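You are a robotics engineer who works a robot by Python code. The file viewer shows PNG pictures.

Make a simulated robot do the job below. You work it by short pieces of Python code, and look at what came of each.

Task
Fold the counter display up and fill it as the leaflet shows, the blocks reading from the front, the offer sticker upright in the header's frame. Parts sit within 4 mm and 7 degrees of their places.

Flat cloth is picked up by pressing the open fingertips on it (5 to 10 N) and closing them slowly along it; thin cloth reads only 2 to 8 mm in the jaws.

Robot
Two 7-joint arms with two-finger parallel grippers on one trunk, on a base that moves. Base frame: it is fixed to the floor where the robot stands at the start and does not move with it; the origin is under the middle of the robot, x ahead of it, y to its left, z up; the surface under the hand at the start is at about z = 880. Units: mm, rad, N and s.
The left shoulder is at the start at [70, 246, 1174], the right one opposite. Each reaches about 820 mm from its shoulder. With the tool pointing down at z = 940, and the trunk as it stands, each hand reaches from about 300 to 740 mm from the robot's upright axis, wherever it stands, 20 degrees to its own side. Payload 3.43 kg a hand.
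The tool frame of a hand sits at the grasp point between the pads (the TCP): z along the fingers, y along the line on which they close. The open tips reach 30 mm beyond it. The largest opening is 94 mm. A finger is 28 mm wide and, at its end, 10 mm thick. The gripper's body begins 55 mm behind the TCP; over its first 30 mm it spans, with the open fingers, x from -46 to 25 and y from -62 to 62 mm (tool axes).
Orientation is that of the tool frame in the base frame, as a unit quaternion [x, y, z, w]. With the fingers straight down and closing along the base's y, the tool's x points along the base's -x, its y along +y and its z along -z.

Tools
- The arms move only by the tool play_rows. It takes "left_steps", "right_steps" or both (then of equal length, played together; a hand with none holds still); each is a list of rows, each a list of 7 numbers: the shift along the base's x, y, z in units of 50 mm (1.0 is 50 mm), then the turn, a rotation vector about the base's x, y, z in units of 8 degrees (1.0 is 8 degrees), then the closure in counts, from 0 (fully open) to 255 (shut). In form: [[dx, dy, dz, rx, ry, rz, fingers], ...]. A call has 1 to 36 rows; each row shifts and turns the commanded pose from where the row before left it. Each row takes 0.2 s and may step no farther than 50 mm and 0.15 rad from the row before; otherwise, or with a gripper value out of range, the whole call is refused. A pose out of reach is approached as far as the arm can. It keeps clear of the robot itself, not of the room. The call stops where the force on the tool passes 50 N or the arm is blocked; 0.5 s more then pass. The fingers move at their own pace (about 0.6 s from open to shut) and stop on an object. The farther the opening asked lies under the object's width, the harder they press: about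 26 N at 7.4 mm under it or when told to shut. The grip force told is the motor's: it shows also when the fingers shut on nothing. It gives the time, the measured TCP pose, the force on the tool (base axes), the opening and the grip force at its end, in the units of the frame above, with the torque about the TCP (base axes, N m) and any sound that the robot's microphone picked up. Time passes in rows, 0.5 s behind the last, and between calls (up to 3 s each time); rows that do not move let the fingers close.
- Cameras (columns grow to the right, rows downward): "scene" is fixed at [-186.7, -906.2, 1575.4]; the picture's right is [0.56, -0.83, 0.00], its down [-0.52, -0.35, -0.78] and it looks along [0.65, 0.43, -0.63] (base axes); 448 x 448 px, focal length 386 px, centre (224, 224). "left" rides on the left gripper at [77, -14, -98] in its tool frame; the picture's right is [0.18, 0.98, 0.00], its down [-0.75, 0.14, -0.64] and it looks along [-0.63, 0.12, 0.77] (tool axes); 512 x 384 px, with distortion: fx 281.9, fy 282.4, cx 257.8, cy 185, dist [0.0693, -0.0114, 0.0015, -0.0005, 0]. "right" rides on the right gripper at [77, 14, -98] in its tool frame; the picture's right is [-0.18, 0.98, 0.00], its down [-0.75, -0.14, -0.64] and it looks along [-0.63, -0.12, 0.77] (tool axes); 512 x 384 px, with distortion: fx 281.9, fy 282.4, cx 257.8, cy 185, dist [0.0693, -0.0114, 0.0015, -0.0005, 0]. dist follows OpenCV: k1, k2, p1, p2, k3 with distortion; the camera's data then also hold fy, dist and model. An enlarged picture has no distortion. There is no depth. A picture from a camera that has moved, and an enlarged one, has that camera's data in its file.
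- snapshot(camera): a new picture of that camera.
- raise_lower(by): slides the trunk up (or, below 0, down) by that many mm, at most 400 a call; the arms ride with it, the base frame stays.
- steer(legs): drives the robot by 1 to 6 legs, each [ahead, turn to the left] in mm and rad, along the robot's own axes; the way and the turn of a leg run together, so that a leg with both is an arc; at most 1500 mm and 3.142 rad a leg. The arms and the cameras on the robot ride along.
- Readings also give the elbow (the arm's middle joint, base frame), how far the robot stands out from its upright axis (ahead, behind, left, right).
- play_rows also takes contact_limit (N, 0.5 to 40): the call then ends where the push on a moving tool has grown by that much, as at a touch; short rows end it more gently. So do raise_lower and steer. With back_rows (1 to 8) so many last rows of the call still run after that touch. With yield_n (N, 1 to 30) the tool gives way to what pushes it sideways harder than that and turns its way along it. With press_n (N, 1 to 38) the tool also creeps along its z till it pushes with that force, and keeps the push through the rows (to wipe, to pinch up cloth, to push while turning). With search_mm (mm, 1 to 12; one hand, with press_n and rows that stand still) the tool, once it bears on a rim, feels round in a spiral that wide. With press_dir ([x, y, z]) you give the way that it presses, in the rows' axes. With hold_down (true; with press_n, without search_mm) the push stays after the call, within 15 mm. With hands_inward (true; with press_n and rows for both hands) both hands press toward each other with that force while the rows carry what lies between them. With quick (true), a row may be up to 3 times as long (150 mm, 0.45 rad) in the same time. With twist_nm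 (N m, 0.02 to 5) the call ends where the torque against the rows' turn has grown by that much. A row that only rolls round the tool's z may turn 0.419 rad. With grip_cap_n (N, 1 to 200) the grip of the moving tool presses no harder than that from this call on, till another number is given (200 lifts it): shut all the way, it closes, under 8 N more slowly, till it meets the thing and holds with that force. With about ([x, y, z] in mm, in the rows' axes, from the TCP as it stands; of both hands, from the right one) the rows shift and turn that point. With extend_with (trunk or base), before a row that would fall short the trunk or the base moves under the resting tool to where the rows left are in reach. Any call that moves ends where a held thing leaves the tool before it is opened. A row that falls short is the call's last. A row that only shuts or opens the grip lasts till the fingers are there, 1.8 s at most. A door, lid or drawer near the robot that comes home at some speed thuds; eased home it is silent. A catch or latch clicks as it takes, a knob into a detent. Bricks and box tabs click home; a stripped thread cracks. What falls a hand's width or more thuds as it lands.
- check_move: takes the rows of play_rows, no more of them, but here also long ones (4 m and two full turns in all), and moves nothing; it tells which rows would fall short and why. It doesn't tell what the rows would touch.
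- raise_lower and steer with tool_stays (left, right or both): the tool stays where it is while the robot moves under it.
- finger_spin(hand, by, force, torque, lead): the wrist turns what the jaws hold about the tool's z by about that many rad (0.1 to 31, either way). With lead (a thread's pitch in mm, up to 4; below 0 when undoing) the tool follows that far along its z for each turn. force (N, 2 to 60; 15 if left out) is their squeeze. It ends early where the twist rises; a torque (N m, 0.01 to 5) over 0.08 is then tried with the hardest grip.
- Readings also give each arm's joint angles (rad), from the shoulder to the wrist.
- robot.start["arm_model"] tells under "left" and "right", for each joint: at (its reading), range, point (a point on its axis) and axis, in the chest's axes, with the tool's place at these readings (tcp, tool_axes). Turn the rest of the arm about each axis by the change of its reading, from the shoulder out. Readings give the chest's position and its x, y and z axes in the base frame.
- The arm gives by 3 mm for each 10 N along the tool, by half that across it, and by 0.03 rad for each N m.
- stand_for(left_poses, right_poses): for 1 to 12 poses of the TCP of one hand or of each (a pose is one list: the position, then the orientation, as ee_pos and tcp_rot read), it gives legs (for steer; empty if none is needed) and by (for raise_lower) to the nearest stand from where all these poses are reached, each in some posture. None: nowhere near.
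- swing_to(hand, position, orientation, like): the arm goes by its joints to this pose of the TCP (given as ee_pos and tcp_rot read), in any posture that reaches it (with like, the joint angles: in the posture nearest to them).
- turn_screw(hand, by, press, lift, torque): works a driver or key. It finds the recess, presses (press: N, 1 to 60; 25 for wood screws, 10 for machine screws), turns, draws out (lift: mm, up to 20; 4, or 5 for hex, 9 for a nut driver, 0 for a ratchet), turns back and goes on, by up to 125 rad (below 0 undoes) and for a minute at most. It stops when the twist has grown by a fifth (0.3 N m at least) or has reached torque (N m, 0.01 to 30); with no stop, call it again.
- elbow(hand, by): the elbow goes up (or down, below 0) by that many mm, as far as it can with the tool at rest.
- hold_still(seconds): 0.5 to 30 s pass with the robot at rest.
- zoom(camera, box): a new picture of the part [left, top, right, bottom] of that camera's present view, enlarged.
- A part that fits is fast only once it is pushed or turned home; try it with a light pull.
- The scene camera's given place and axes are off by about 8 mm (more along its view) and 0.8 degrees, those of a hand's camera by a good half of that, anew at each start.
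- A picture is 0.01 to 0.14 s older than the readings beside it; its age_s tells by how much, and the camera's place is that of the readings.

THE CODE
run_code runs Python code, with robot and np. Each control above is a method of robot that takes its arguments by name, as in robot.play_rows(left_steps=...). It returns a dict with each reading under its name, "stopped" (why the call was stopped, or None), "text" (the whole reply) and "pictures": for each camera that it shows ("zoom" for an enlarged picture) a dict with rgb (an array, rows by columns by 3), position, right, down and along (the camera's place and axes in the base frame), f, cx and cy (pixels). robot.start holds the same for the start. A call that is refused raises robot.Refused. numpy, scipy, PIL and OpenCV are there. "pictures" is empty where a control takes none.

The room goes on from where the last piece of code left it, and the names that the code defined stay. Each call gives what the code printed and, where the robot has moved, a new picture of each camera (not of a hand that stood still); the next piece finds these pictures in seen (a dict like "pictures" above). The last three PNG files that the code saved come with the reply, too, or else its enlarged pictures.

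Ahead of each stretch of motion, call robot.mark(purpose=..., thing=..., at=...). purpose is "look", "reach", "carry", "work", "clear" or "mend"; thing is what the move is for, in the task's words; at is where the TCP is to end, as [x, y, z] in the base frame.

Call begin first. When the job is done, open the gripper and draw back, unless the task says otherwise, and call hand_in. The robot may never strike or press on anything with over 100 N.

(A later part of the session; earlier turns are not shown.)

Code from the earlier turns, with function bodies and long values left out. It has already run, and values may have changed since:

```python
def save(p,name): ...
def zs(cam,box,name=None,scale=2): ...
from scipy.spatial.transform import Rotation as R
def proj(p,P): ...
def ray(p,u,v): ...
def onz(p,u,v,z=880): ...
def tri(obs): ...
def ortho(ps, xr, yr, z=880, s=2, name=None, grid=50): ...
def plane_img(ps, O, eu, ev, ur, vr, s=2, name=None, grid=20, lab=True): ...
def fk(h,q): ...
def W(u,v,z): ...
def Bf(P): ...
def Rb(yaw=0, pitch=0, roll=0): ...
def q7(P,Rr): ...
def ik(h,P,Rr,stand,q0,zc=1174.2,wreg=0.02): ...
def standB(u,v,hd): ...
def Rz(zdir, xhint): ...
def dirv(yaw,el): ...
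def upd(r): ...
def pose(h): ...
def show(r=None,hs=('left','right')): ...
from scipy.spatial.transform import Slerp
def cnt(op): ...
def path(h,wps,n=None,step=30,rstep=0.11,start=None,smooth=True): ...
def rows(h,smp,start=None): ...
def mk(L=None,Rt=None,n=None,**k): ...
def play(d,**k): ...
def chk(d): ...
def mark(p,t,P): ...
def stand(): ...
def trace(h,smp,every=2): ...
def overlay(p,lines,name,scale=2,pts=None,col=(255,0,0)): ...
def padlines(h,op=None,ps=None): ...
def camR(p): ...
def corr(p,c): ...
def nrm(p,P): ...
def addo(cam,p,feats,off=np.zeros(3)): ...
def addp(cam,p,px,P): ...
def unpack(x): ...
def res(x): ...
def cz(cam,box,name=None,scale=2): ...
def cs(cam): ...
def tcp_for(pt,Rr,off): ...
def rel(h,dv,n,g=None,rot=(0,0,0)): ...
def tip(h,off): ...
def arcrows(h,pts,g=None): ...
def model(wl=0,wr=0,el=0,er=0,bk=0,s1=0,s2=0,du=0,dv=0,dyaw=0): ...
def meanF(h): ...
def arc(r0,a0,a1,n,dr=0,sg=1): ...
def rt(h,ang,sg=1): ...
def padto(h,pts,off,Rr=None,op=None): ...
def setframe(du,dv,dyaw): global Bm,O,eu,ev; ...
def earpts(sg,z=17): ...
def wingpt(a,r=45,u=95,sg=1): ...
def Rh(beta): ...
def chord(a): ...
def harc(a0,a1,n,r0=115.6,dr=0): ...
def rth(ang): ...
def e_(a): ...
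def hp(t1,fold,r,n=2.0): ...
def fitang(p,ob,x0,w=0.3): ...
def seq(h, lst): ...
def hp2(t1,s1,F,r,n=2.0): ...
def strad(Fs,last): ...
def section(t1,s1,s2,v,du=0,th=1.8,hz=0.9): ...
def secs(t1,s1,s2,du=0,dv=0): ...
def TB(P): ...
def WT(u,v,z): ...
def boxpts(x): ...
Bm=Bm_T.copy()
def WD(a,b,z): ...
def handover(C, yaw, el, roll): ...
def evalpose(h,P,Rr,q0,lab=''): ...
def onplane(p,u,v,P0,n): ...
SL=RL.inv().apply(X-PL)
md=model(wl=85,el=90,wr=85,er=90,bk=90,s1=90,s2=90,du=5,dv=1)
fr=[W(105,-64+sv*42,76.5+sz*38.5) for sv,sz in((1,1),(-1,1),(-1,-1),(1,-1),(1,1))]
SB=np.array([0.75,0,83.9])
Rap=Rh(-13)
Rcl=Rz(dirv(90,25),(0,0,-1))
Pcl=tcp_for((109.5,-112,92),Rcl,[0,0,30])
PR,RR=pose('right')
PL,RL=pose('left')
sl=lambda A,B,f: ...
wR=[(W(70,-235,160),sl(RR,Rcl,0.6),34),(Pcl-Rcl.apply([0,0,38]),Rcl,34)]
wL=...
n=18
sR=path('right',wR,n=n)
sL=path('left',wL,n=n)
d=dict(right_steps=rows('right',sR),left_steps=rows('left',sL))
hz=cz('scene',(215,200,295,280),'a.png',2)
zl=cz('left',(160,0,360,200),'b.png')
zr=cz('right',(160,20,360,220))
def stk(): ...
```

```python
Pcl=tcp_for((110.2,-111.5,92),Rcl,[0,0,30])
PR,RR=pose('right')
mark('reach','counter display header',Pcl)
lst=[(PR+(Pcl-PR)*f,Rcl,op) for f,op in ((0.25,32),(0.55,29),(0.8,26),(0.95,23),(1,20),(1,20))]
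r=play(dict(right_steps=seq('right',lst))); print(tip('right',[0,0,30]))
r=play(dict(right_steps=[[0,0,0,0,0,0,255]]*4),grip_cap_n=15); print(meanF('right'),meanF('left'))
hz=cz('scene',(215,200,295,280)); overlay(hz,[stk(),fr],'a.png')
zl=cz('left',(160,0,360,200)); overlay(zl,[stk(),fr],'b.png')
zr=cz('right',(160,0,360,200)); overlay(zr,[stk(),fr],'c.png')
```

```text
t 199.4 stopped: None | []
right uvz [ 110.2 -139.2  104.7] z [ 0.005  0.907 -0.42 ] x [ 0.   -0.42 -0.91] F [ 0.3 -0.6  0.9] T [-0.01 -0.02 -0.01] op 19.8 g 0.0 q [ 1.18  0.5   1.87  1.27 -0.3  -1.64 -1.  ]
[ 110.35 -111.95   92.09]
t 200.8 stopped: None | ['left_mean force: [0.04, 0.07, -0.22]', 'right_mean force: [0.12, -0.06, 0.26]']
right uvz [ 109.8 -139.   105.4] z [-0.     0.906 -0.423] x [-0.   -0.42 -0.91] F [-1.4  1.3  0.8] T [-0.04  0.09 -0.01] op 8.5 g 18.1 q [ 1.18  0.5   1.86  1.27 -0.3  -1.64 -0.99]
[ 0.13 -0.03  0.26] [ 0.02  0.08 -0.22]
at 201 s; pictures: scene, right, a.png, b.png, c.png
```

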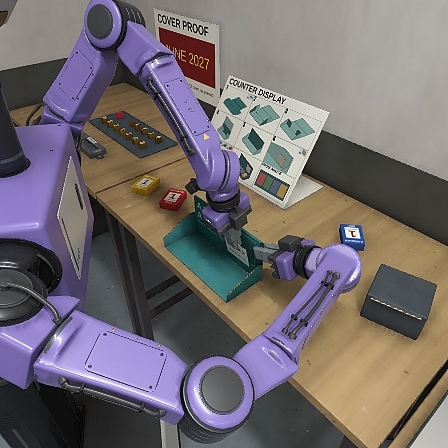

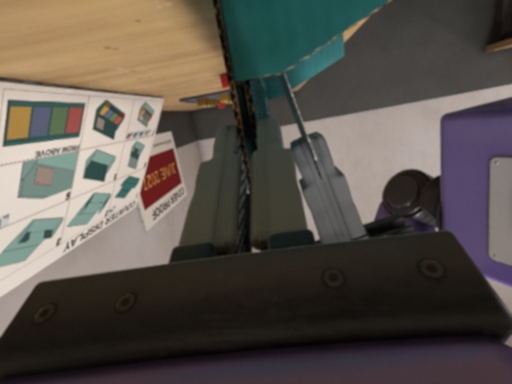

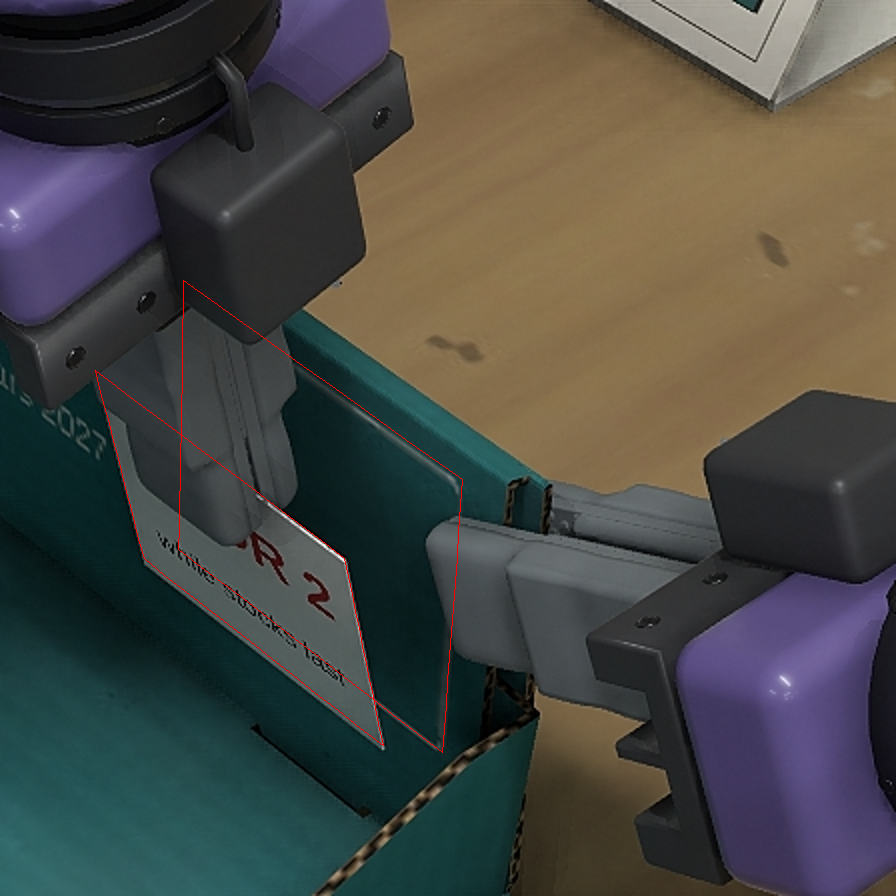

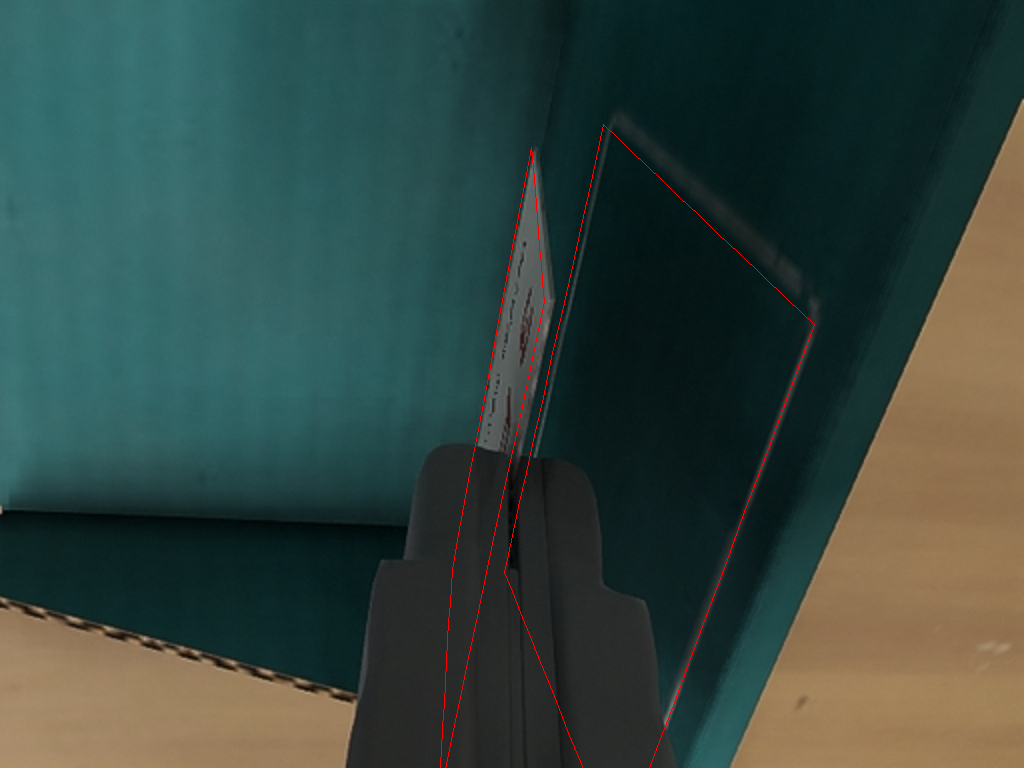

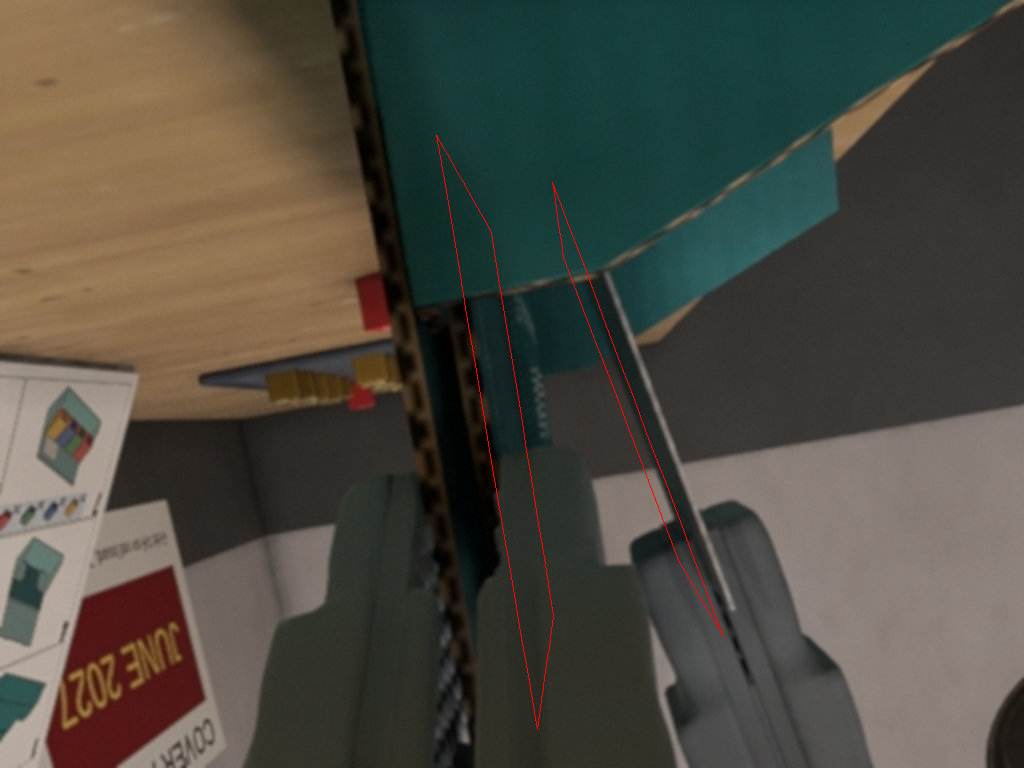

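```python
cur=tip('left',SB); print(cur)
tg=np.array([103,-63,44.0])
mark('carry','offer sticker',tcp_for((106.3,-63,44),Rap,SB))
r=play(dict(left_steps=rel('left',tg-cur,3)+[[0,0,0,0,0,0,255]])); print(tip('left',SB))
hz=cz('scene',(215,205,285,275)); overlay(hz,[stk()],'a.png')
zl=cz('left',(200,10,340,150)); overlay(zl,[stk()],'b.png')
zr=cz('right',(200,30,340,170),'c.png')
```

```text
[ 91.88 -63.14  44.98]
t 201.8 stopped: None | []
left uvz [ 82.8 -61.8 126. ] z [ 0.226  0.002 -0.974] x [0. 1. 0.] F [ 0.3 -0.6  0.5] T [-0.02 -0.04  0.01] op 0.0 g 24.4 q [ 2.55  0.02  0.7   1.93 -0.58 -0.96  0.39]
[101.85 -60.94  44.28]
at 202 s; pictures: scene, left, a.png, b.png, c.png
```

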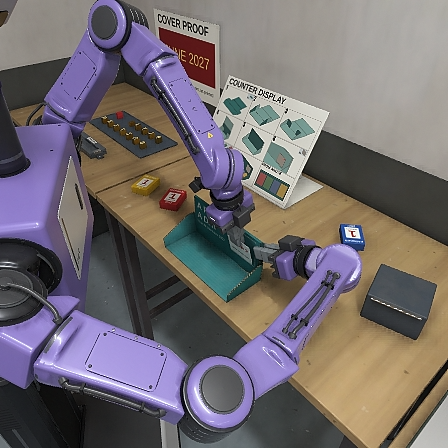

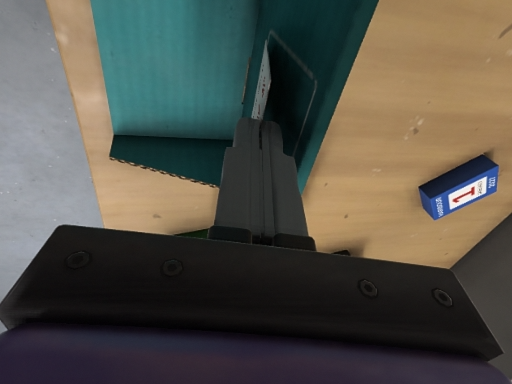

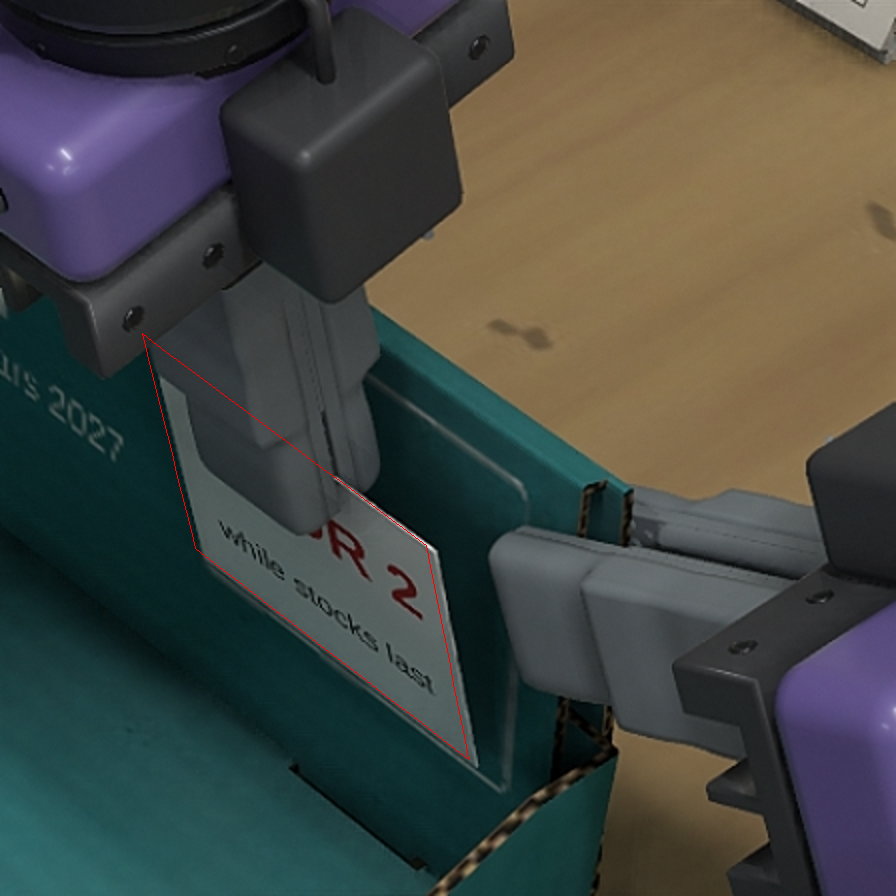

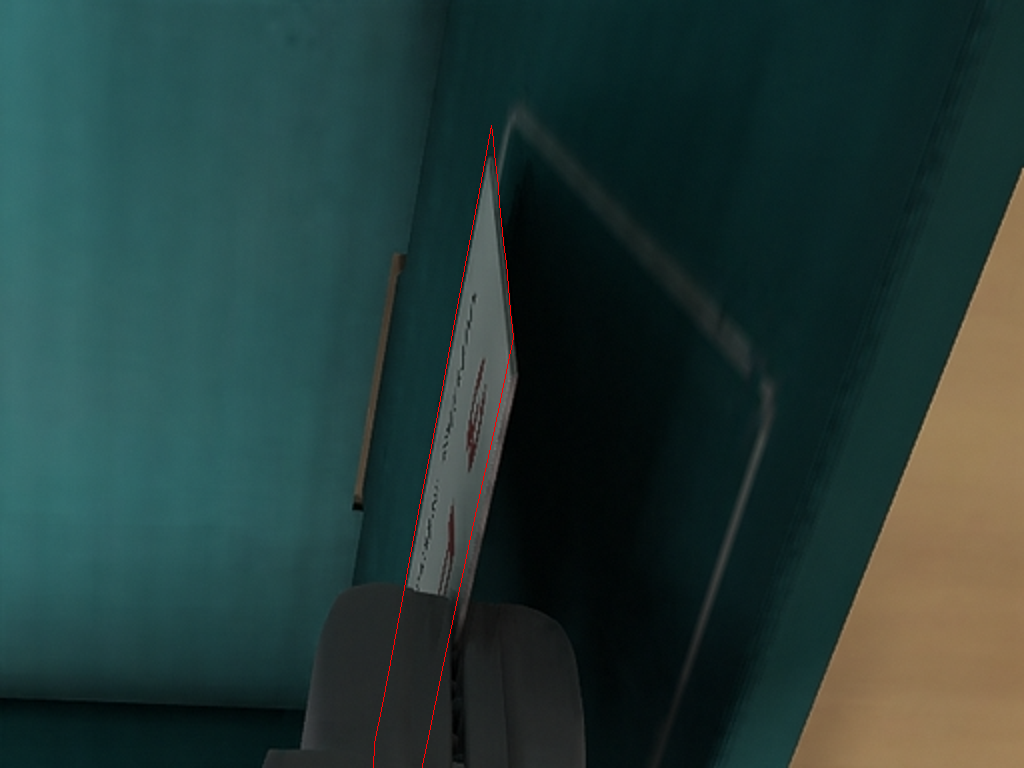

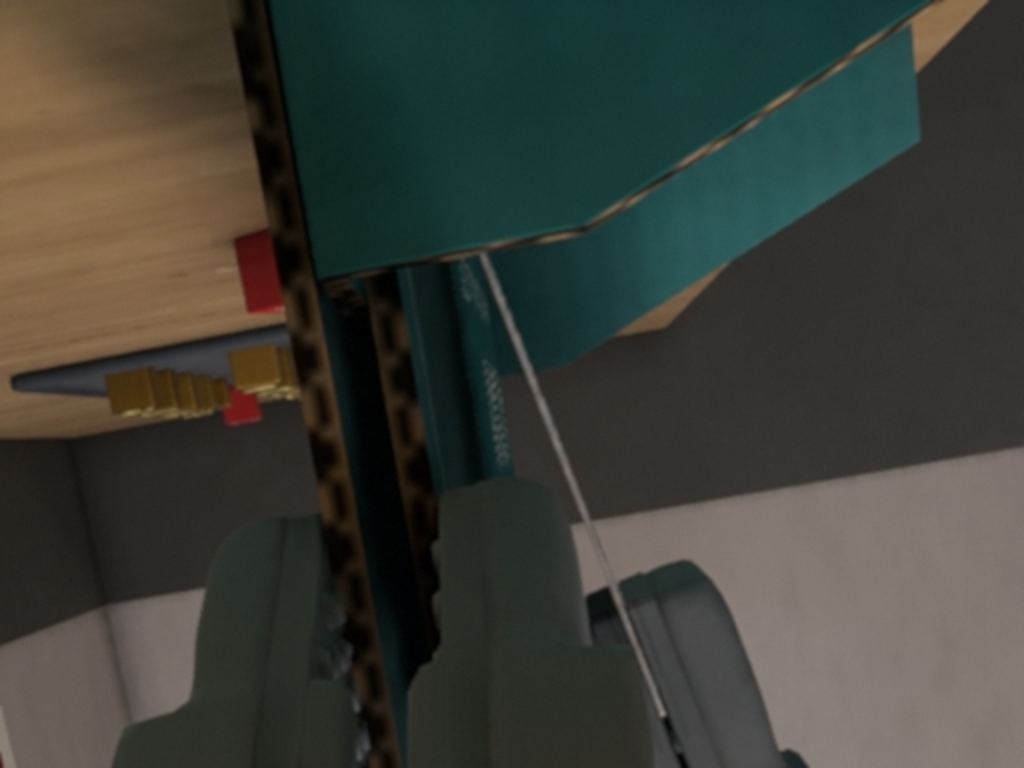

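```python
s=robot.snapshot(camera='scene'); print([k for k in s.keys()][:40])
if 'left_ee_pos' in s: upd(s)
print(tip('left',SB))
PL,RL=pose('left')
for x,y in((478,768),(197,548),(437,549)): print('stk',np.round(Bf(onplane(hz,x/2,y/2,PL,RL.apply([0,1,0]))),1))
for uu in (105.8,107):
    print('frame',[np.round(Bf(onplane(hz,x/2,y/2,W(uu,0,0),Bm[:,0])),1) for x,y in((505,797),(203,568),(529,490))])
print('left cam frame BL,TL',[np.round(Bf(onplane(zl,x/2,y/2,W(uu,0,0),Bm[:,0])),1) for x,y,uu in((517,100,106.5),(775,385,105.8))])
print('left cam stk BL,TL',[np.round(Bf(onplane(zl,x/2,y/2,PL+RL.apply([0,0,zz]),RL.apply([0,0,1]))),1) for x,y,zz in((492,140,83.9),(516,377,20))])
hz2=cz('scene',(225,235,265,275),'a.png',2)
```

```text
['stopped', 'text', 'taken', 'pictures']
[101.85 -60.94  44.28]
stk [ 101.9 -101.4   43.9]
stk [101.7 -23.3  45.1]
stk [  87.1 -101.9  107.6]
frame [array([ 105.8, -105. ,   36.6]), array([105.8, -20.7,  35.6]), array([ 105.8, -105.4,  112.9])]
frame [array([ 107. , -103.9,   34.9]), array([107. , -19.4,  33.9]), array([ 107. , -104.3,  111.4])]
left cam frame BL,TL [array([106.5, -21.7,  36.6]), array([105.8, -22.3, 112.7])]
left cam stk BL,TL [array([102.2, -24.2,  44.4]), array([ 88.2, -25.8, 106.8])]
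at 202 s; pictures: a.png
```

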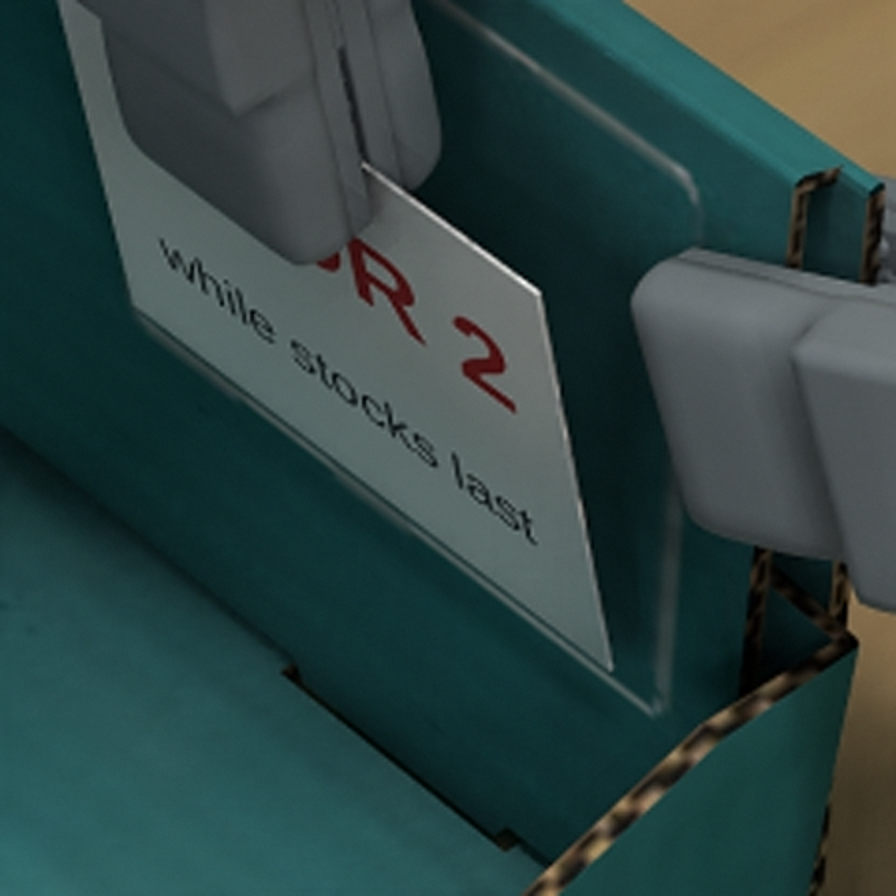

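```python
mark('work','offer sticker',tcp_for((106.8,-63,42.8),Rap,SB))
r=play(dict(left_steps=rel('left',(2.5,-0.2,-1.4),1)+rel('left',(6,0,0),6)),contact_limit=2.0); print(tip('left',SB)); show(None,['right'])
print([l for l in r['text'].split('\n') if 'heard' in l])
hz=cz('scene',(215,205,285,275),'a.png')
zl=cz('left',(200,10,340,150),'b.png')
zr=cz('right',(200,30,340,170),'c.png')
```

```text
t 203.3 stopped: stopped in row 5 (left hand): the force on the tool changed by as much as was asked; the commanded pose now lies on the row's line, as far along as the tool got | []
left uvz [ 86.5 -62.8 125.2] z [ 0.221  0.001 -0.975] x [0. 1. 0.] F [-0.9  0.8  0.2] T [ 0.06  0.12 -0.05] op 0.0 g 25.2 q [ 2.54  0.02  0.69  1.92 -0.58 -0.96  0.37]
[105.08 -61.97  43.38]
right uvz [ 110.3 -139.2  105.4] z [ 0.002  0.906 -0.423] x [-0.   -0.42 -0.91] F [ 1.9 -0.7  0.8] T [ 0.    0.   -0.08] op 8.5 g 18.4 q [ 1.18  0.5   1.87  1.26 -0.3  -1.64 -0.99]
[]
at 203 s; pictures: scene, left, a.png, b.png, c.png
```

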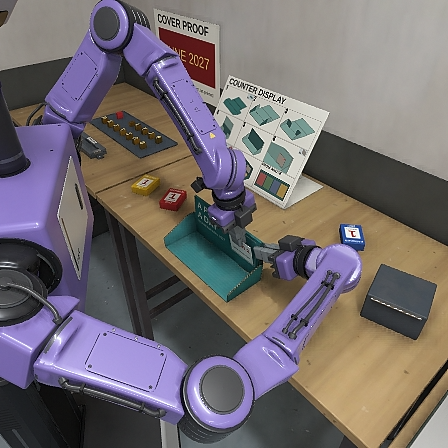

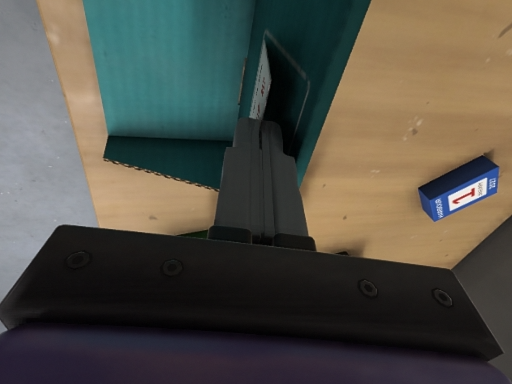

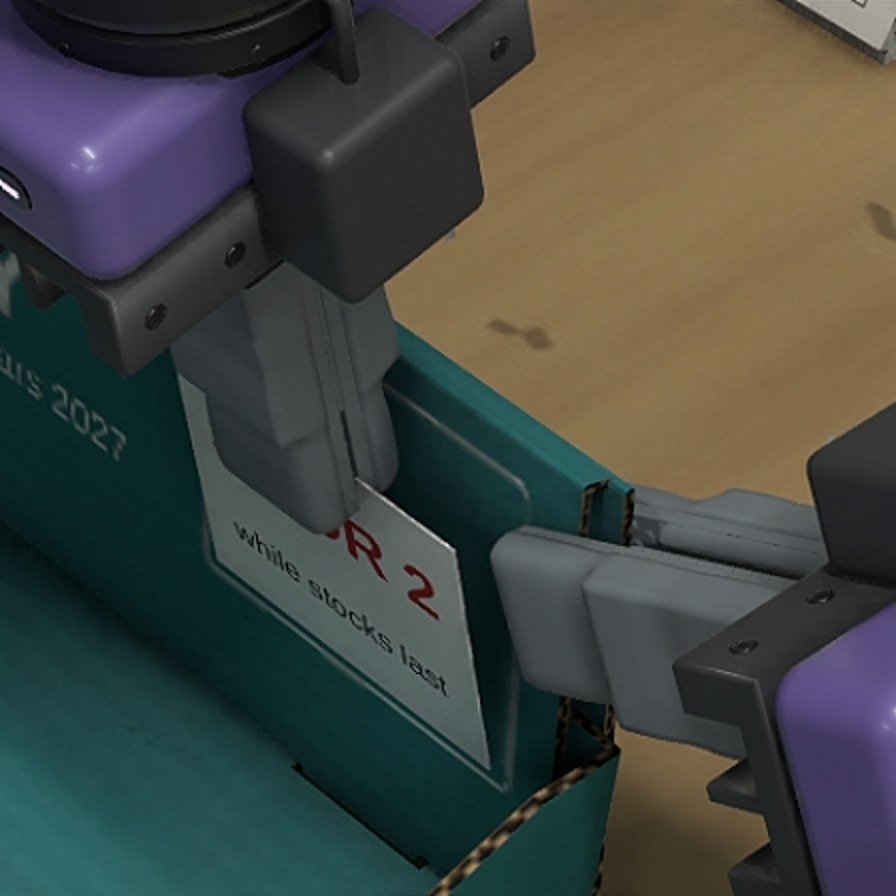

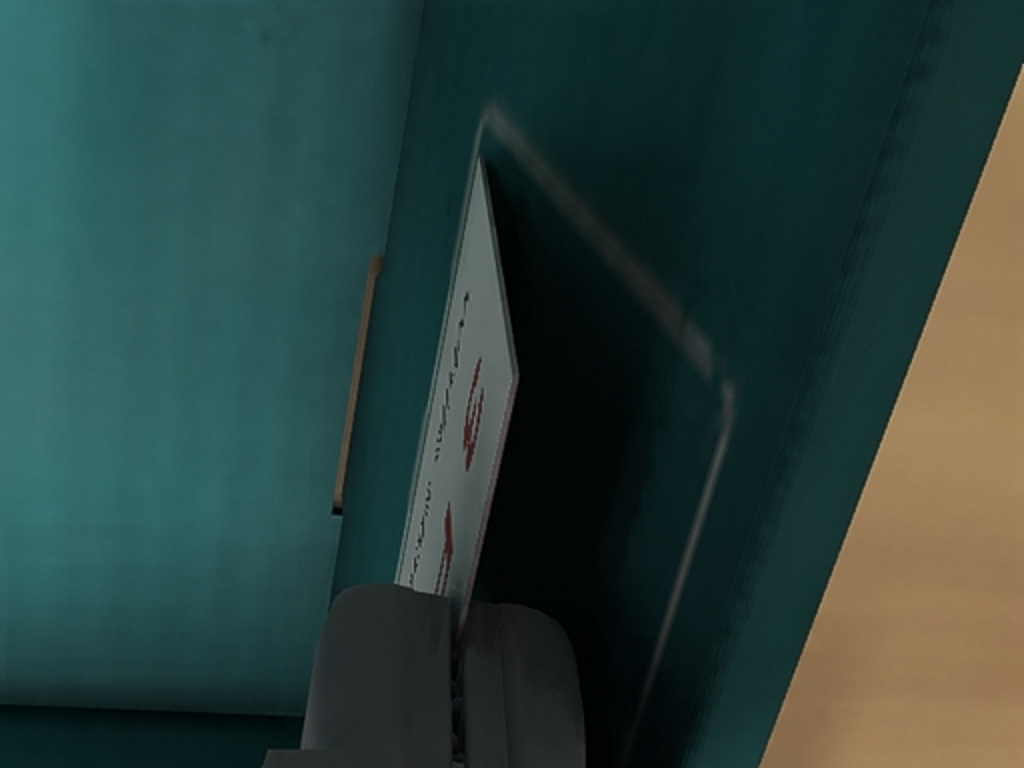

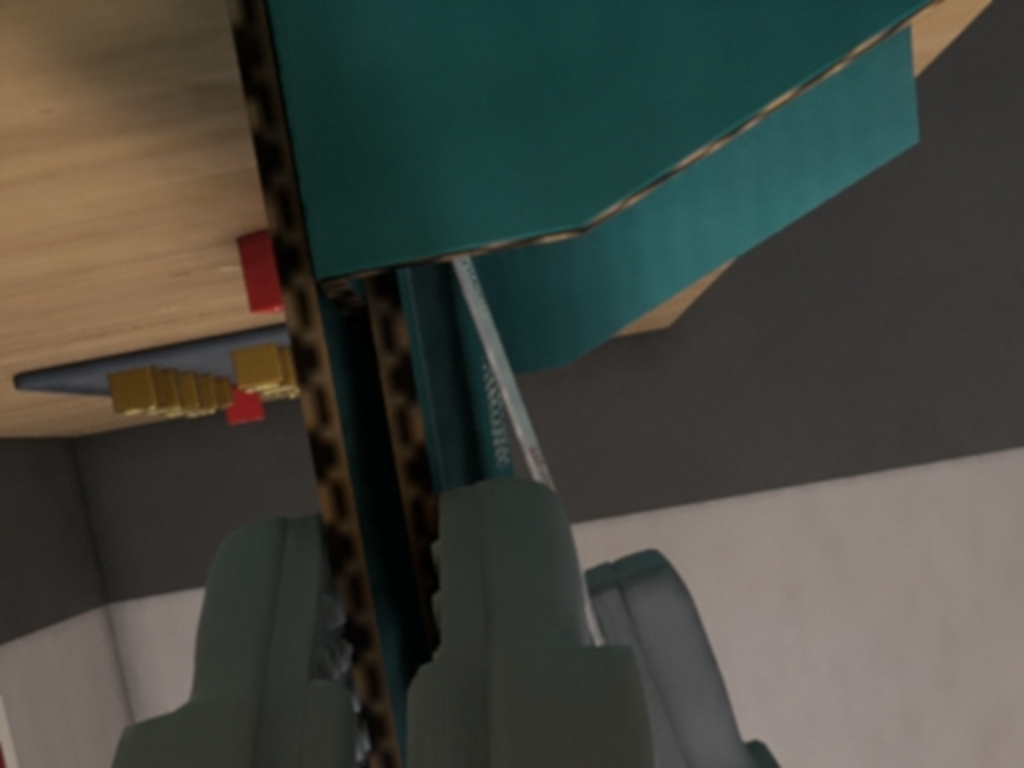

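```python
z7=[0,0,0,0,0,0,255]
r=play(dict(left_steps=[z7]*2)); print(meanF('left'),meanF('right'))
r=play(dict(left_steps=rel('left',(-3,0,0),2)+[z7]*4)); print(meanF('left'),meanF('right'),tip('left',SB))
hz=cz('scene',(215,205,285,275),'a.png')
zl=cz('left',(200,10,340,150),'b.png')
zr=cz('right',(200,30,340,170),'c.png')
```

```text
t 203.9 stopped: None | ['left_mean force: [-1.12, 0.75, 0.26]', 'right_mean force: [1.44, -0.29, 0.78]']
left uvz [ 86.4 -62.8 125.2] z [ 0.221  0.001 -0.975] x [0. 1. 0.] F [-1.5  0.3  0.7] T [ 0.    0.1  -0.09] op 0.0 g 24.4 q [ 2.54  0.02  0.69  1.92 -0.58 -0.96  0.37]
[-1.28  0.43  0.26] [1.47 0.1  0.78]
t 205.2 stopped: None | ['left_mean force: [0.24, -0.03, 0.05]', 'right_mean force: [0.39, -0.1, 0.92]']
left uvz [ 85.1 -61.5 124.3] z [ 0.225  0.    -0.974] x [0. 1. 0.] F [ 0.  -0.1  0.8] T [-0.01  0.04 -0.01] op 0.0 g 24.8 q [ 2.55  0.02  0.69  1.93 -0.58 -0.96  0.38]
[0.24 0.03 0.05] [0.4  0.01 0.92] [104.06 -60.75  42.56]
at 205 s; pictures: scene, a.png, b.png, c.png
```

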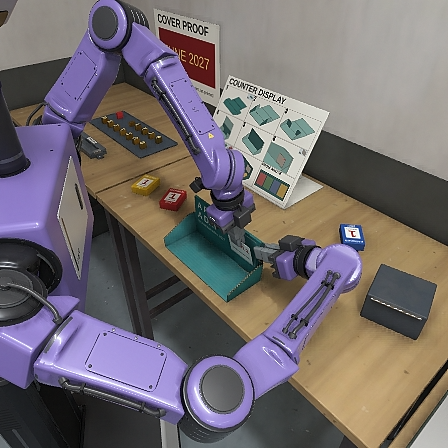

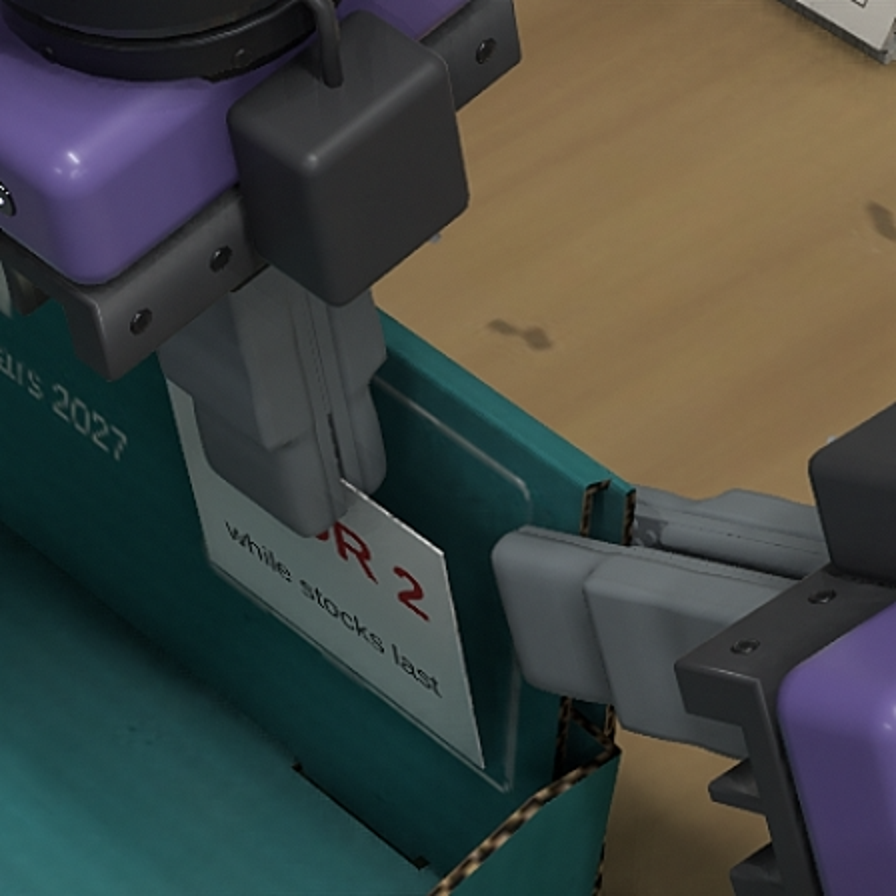

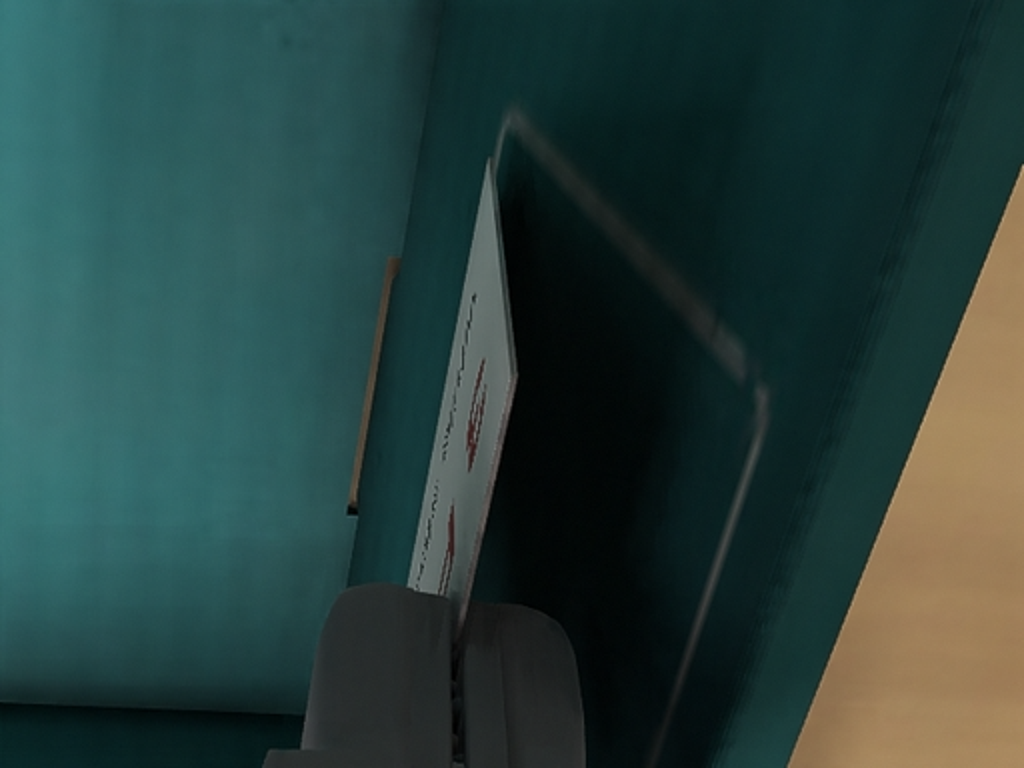

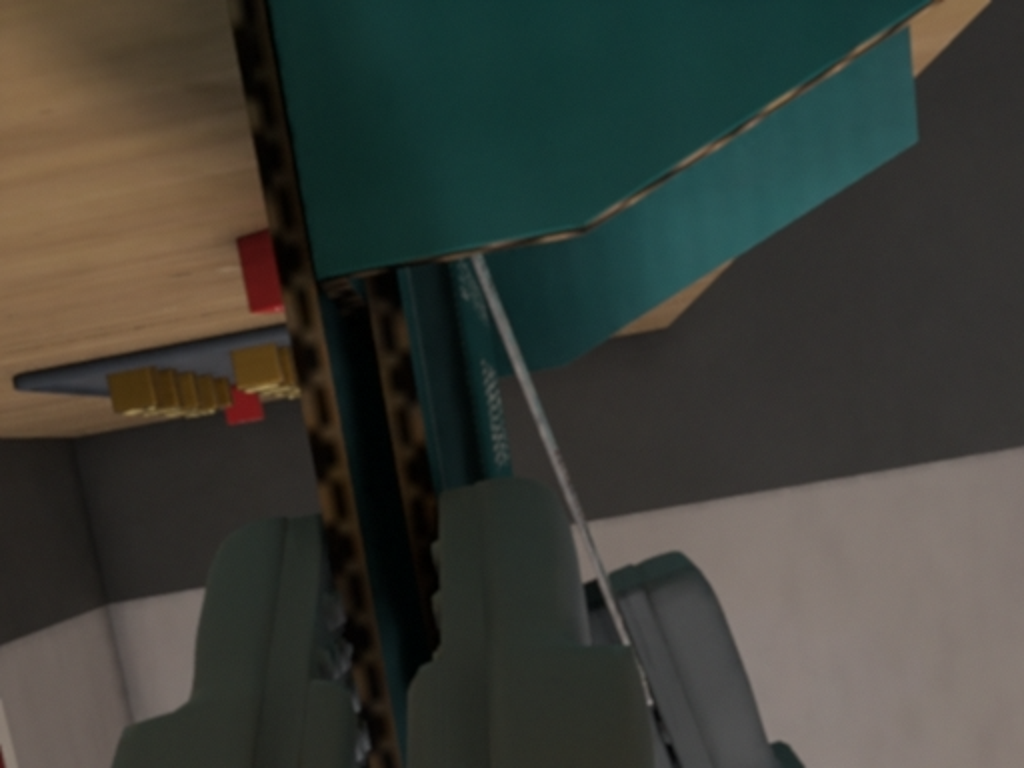

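```python
r=play(dict(left_steps=rel('left',(2.5,-0.3,0.5),1)+rel('left',(7,0,0),7)),contact_limit=5.0); print(tip('left',SB))
r=play(dict(left_steps=[z7]*4)); print(meanF('left'),meanF('right'),[l for l in r['text'].split('\n') if 'heard' in l])
hz=cz('scene',(215,205,285,275),'a.png')
zl=cz('left',(200,10,340,150),'b.png')
zr=cz('right',(200,30,340,170),'c.png')
```

```text
t 207.4 stopped: stopped in row 8 (left hand): the force on the tool changed by as much as was asked; the commanded pose now lies on the row's line, as far along as the tool got | []
left uvz [ 90.8 -63.4 124.8] z [ 0.21  -0.001 -0.978] x [0.01 1.   0.  ] F [-1.8 -0.6  0.6] T [-0.01  0.13 -0.06] op 0.0 g 24.7 q [ 2.53  0.03  0.69  1.91 -0.58 -0.97  0.35]
[108.45 -62.72  42.77]
t 208.2 stopped: None | ['left_mean force: [-1.6, 0.91, -0.03]', 'right_mean force: [1.46, -0.58, 0.83]']
left uvz [ 90.  -63.8 124.5] z [ 0.22  -0.003 -0.975] x [ 0.  1. -0.] F [-1.9  0.1  0.3] T [ 0.05  0.12 -0.03] op 0.0 g 24.9 q [ 2.54  0.02  0.68  1.91 -0.58 -0.96  0.36]
[-1.78  0.46 -0.03] [ 1.56 -0.18  0.83] []
at 208 s; pictures: scene, left, a.png, b.png, c.png
```

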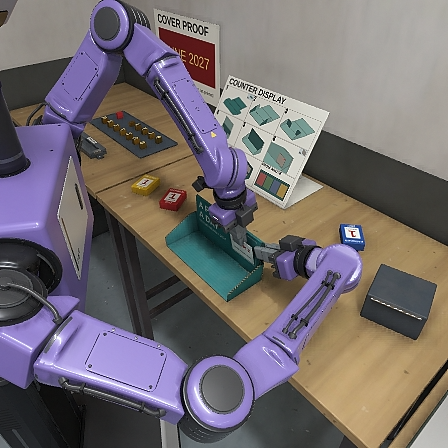

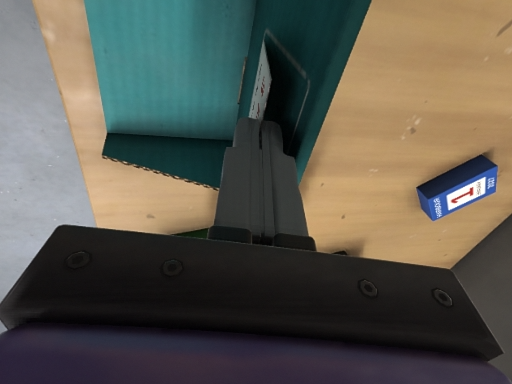

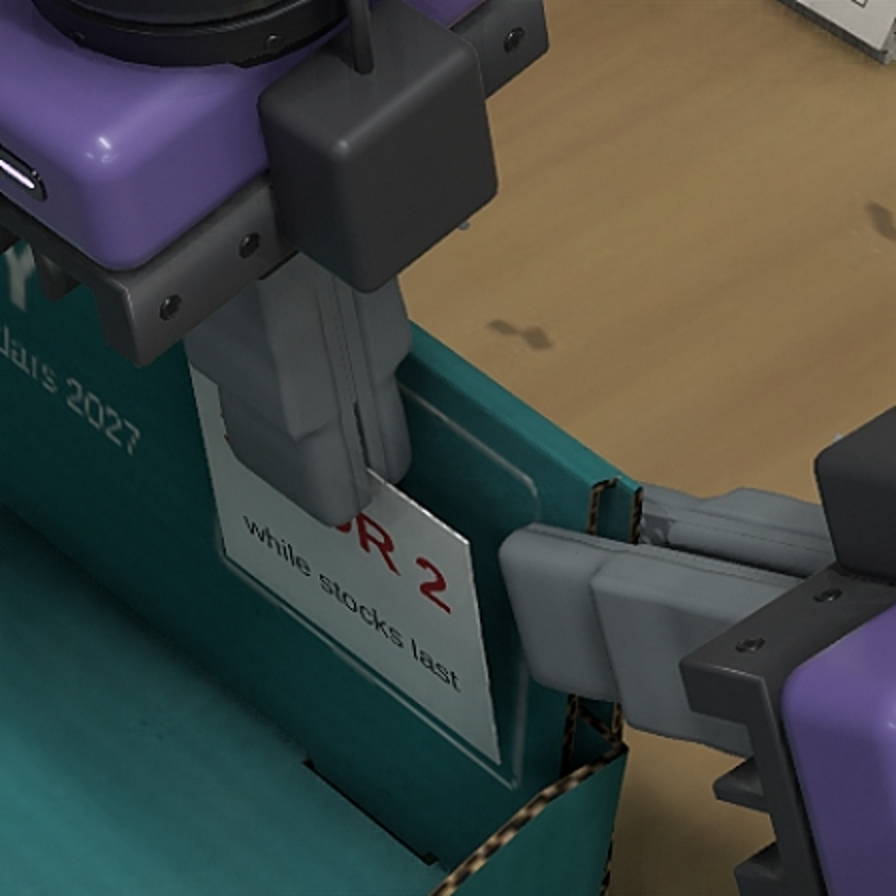

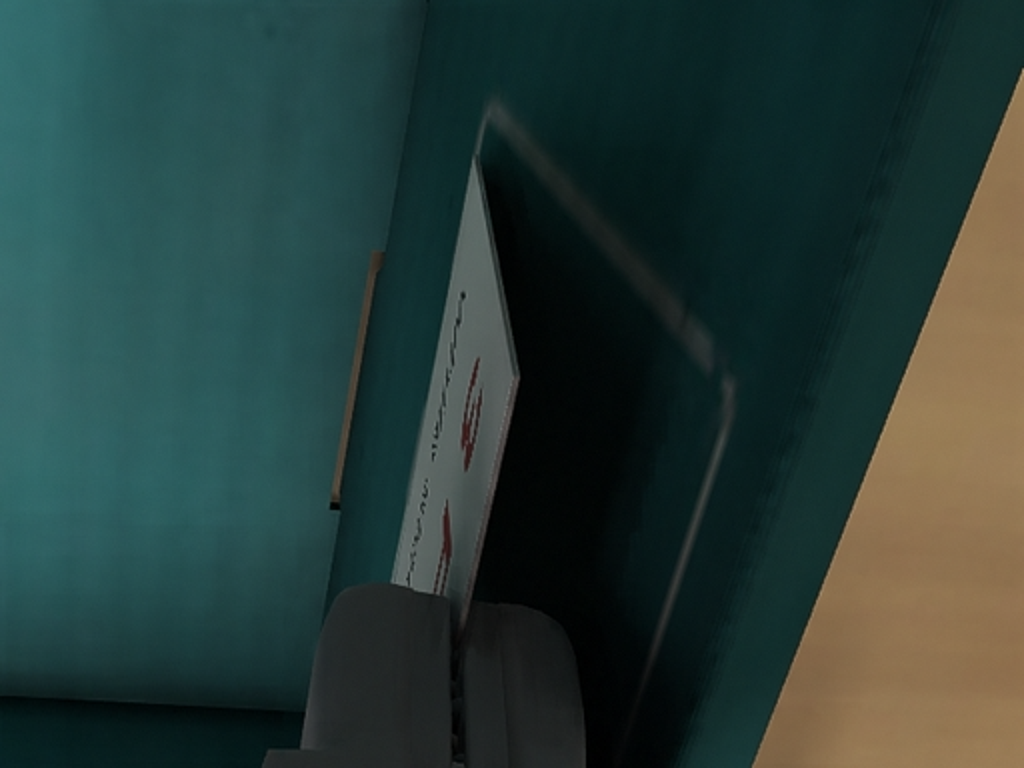

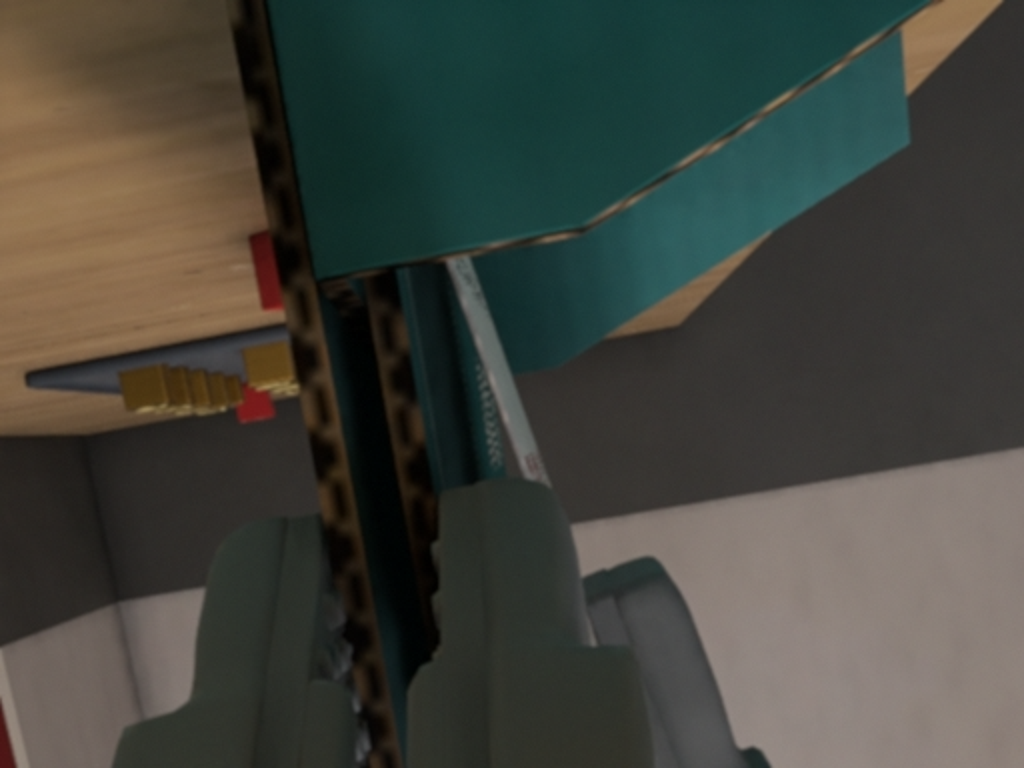

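```python
mark('work','offer sticker',pose('left')[0]+Bm@np.array([-8,0,0]))
r=play(dict(left_steps=rel('left',(-8,0,0),4)+[z7]*3),contact_limit=4.5); print(tip('left',SB))
try: print(meanF('left'),meanF('right'))
except Exception as e: print(e)
show(None,['right'])
hz=cz('scene',(215,205,285,275),'a.png')
zl=cz('left',(200,10,340,150),'b.png')
```

```text
t 209.8 stopped: None | ['left_mean force: [-0.05, -0.08, 0.19]', 'right_mean force: [0.33, 0.36, 0.75]']
left uvz [ 83.3 -63.5 125.2] z [ 0.224 -0.001 -0.975] x [-0.  1. -0.] F [ 0.4  0.4 -0.2] T [-0.01  0.02 -0.01] op 0.0 g 24.5 q [ 2.55  0.01  0.69  1.93 -0.58 -0.96  0.38]
[102.1  -62.82  43.43]
[-0.03 -0.09  0.19] [0.22 0.43 0.75]
right uvz [ 111.3 -139.6  105.2] z [ 0.006  0.906 -0.423] x [-0.   -0.42 -0.91] F [-1.1 -0.5  1.7] T [-0.    0.04  0.  ] op 8.5 g 18.2 q [ 1.18  0.49  1.87  1.26 -0.3  -1.64 -0.99]
at 210 s; pictures: scene, left, a.png, b.png
```

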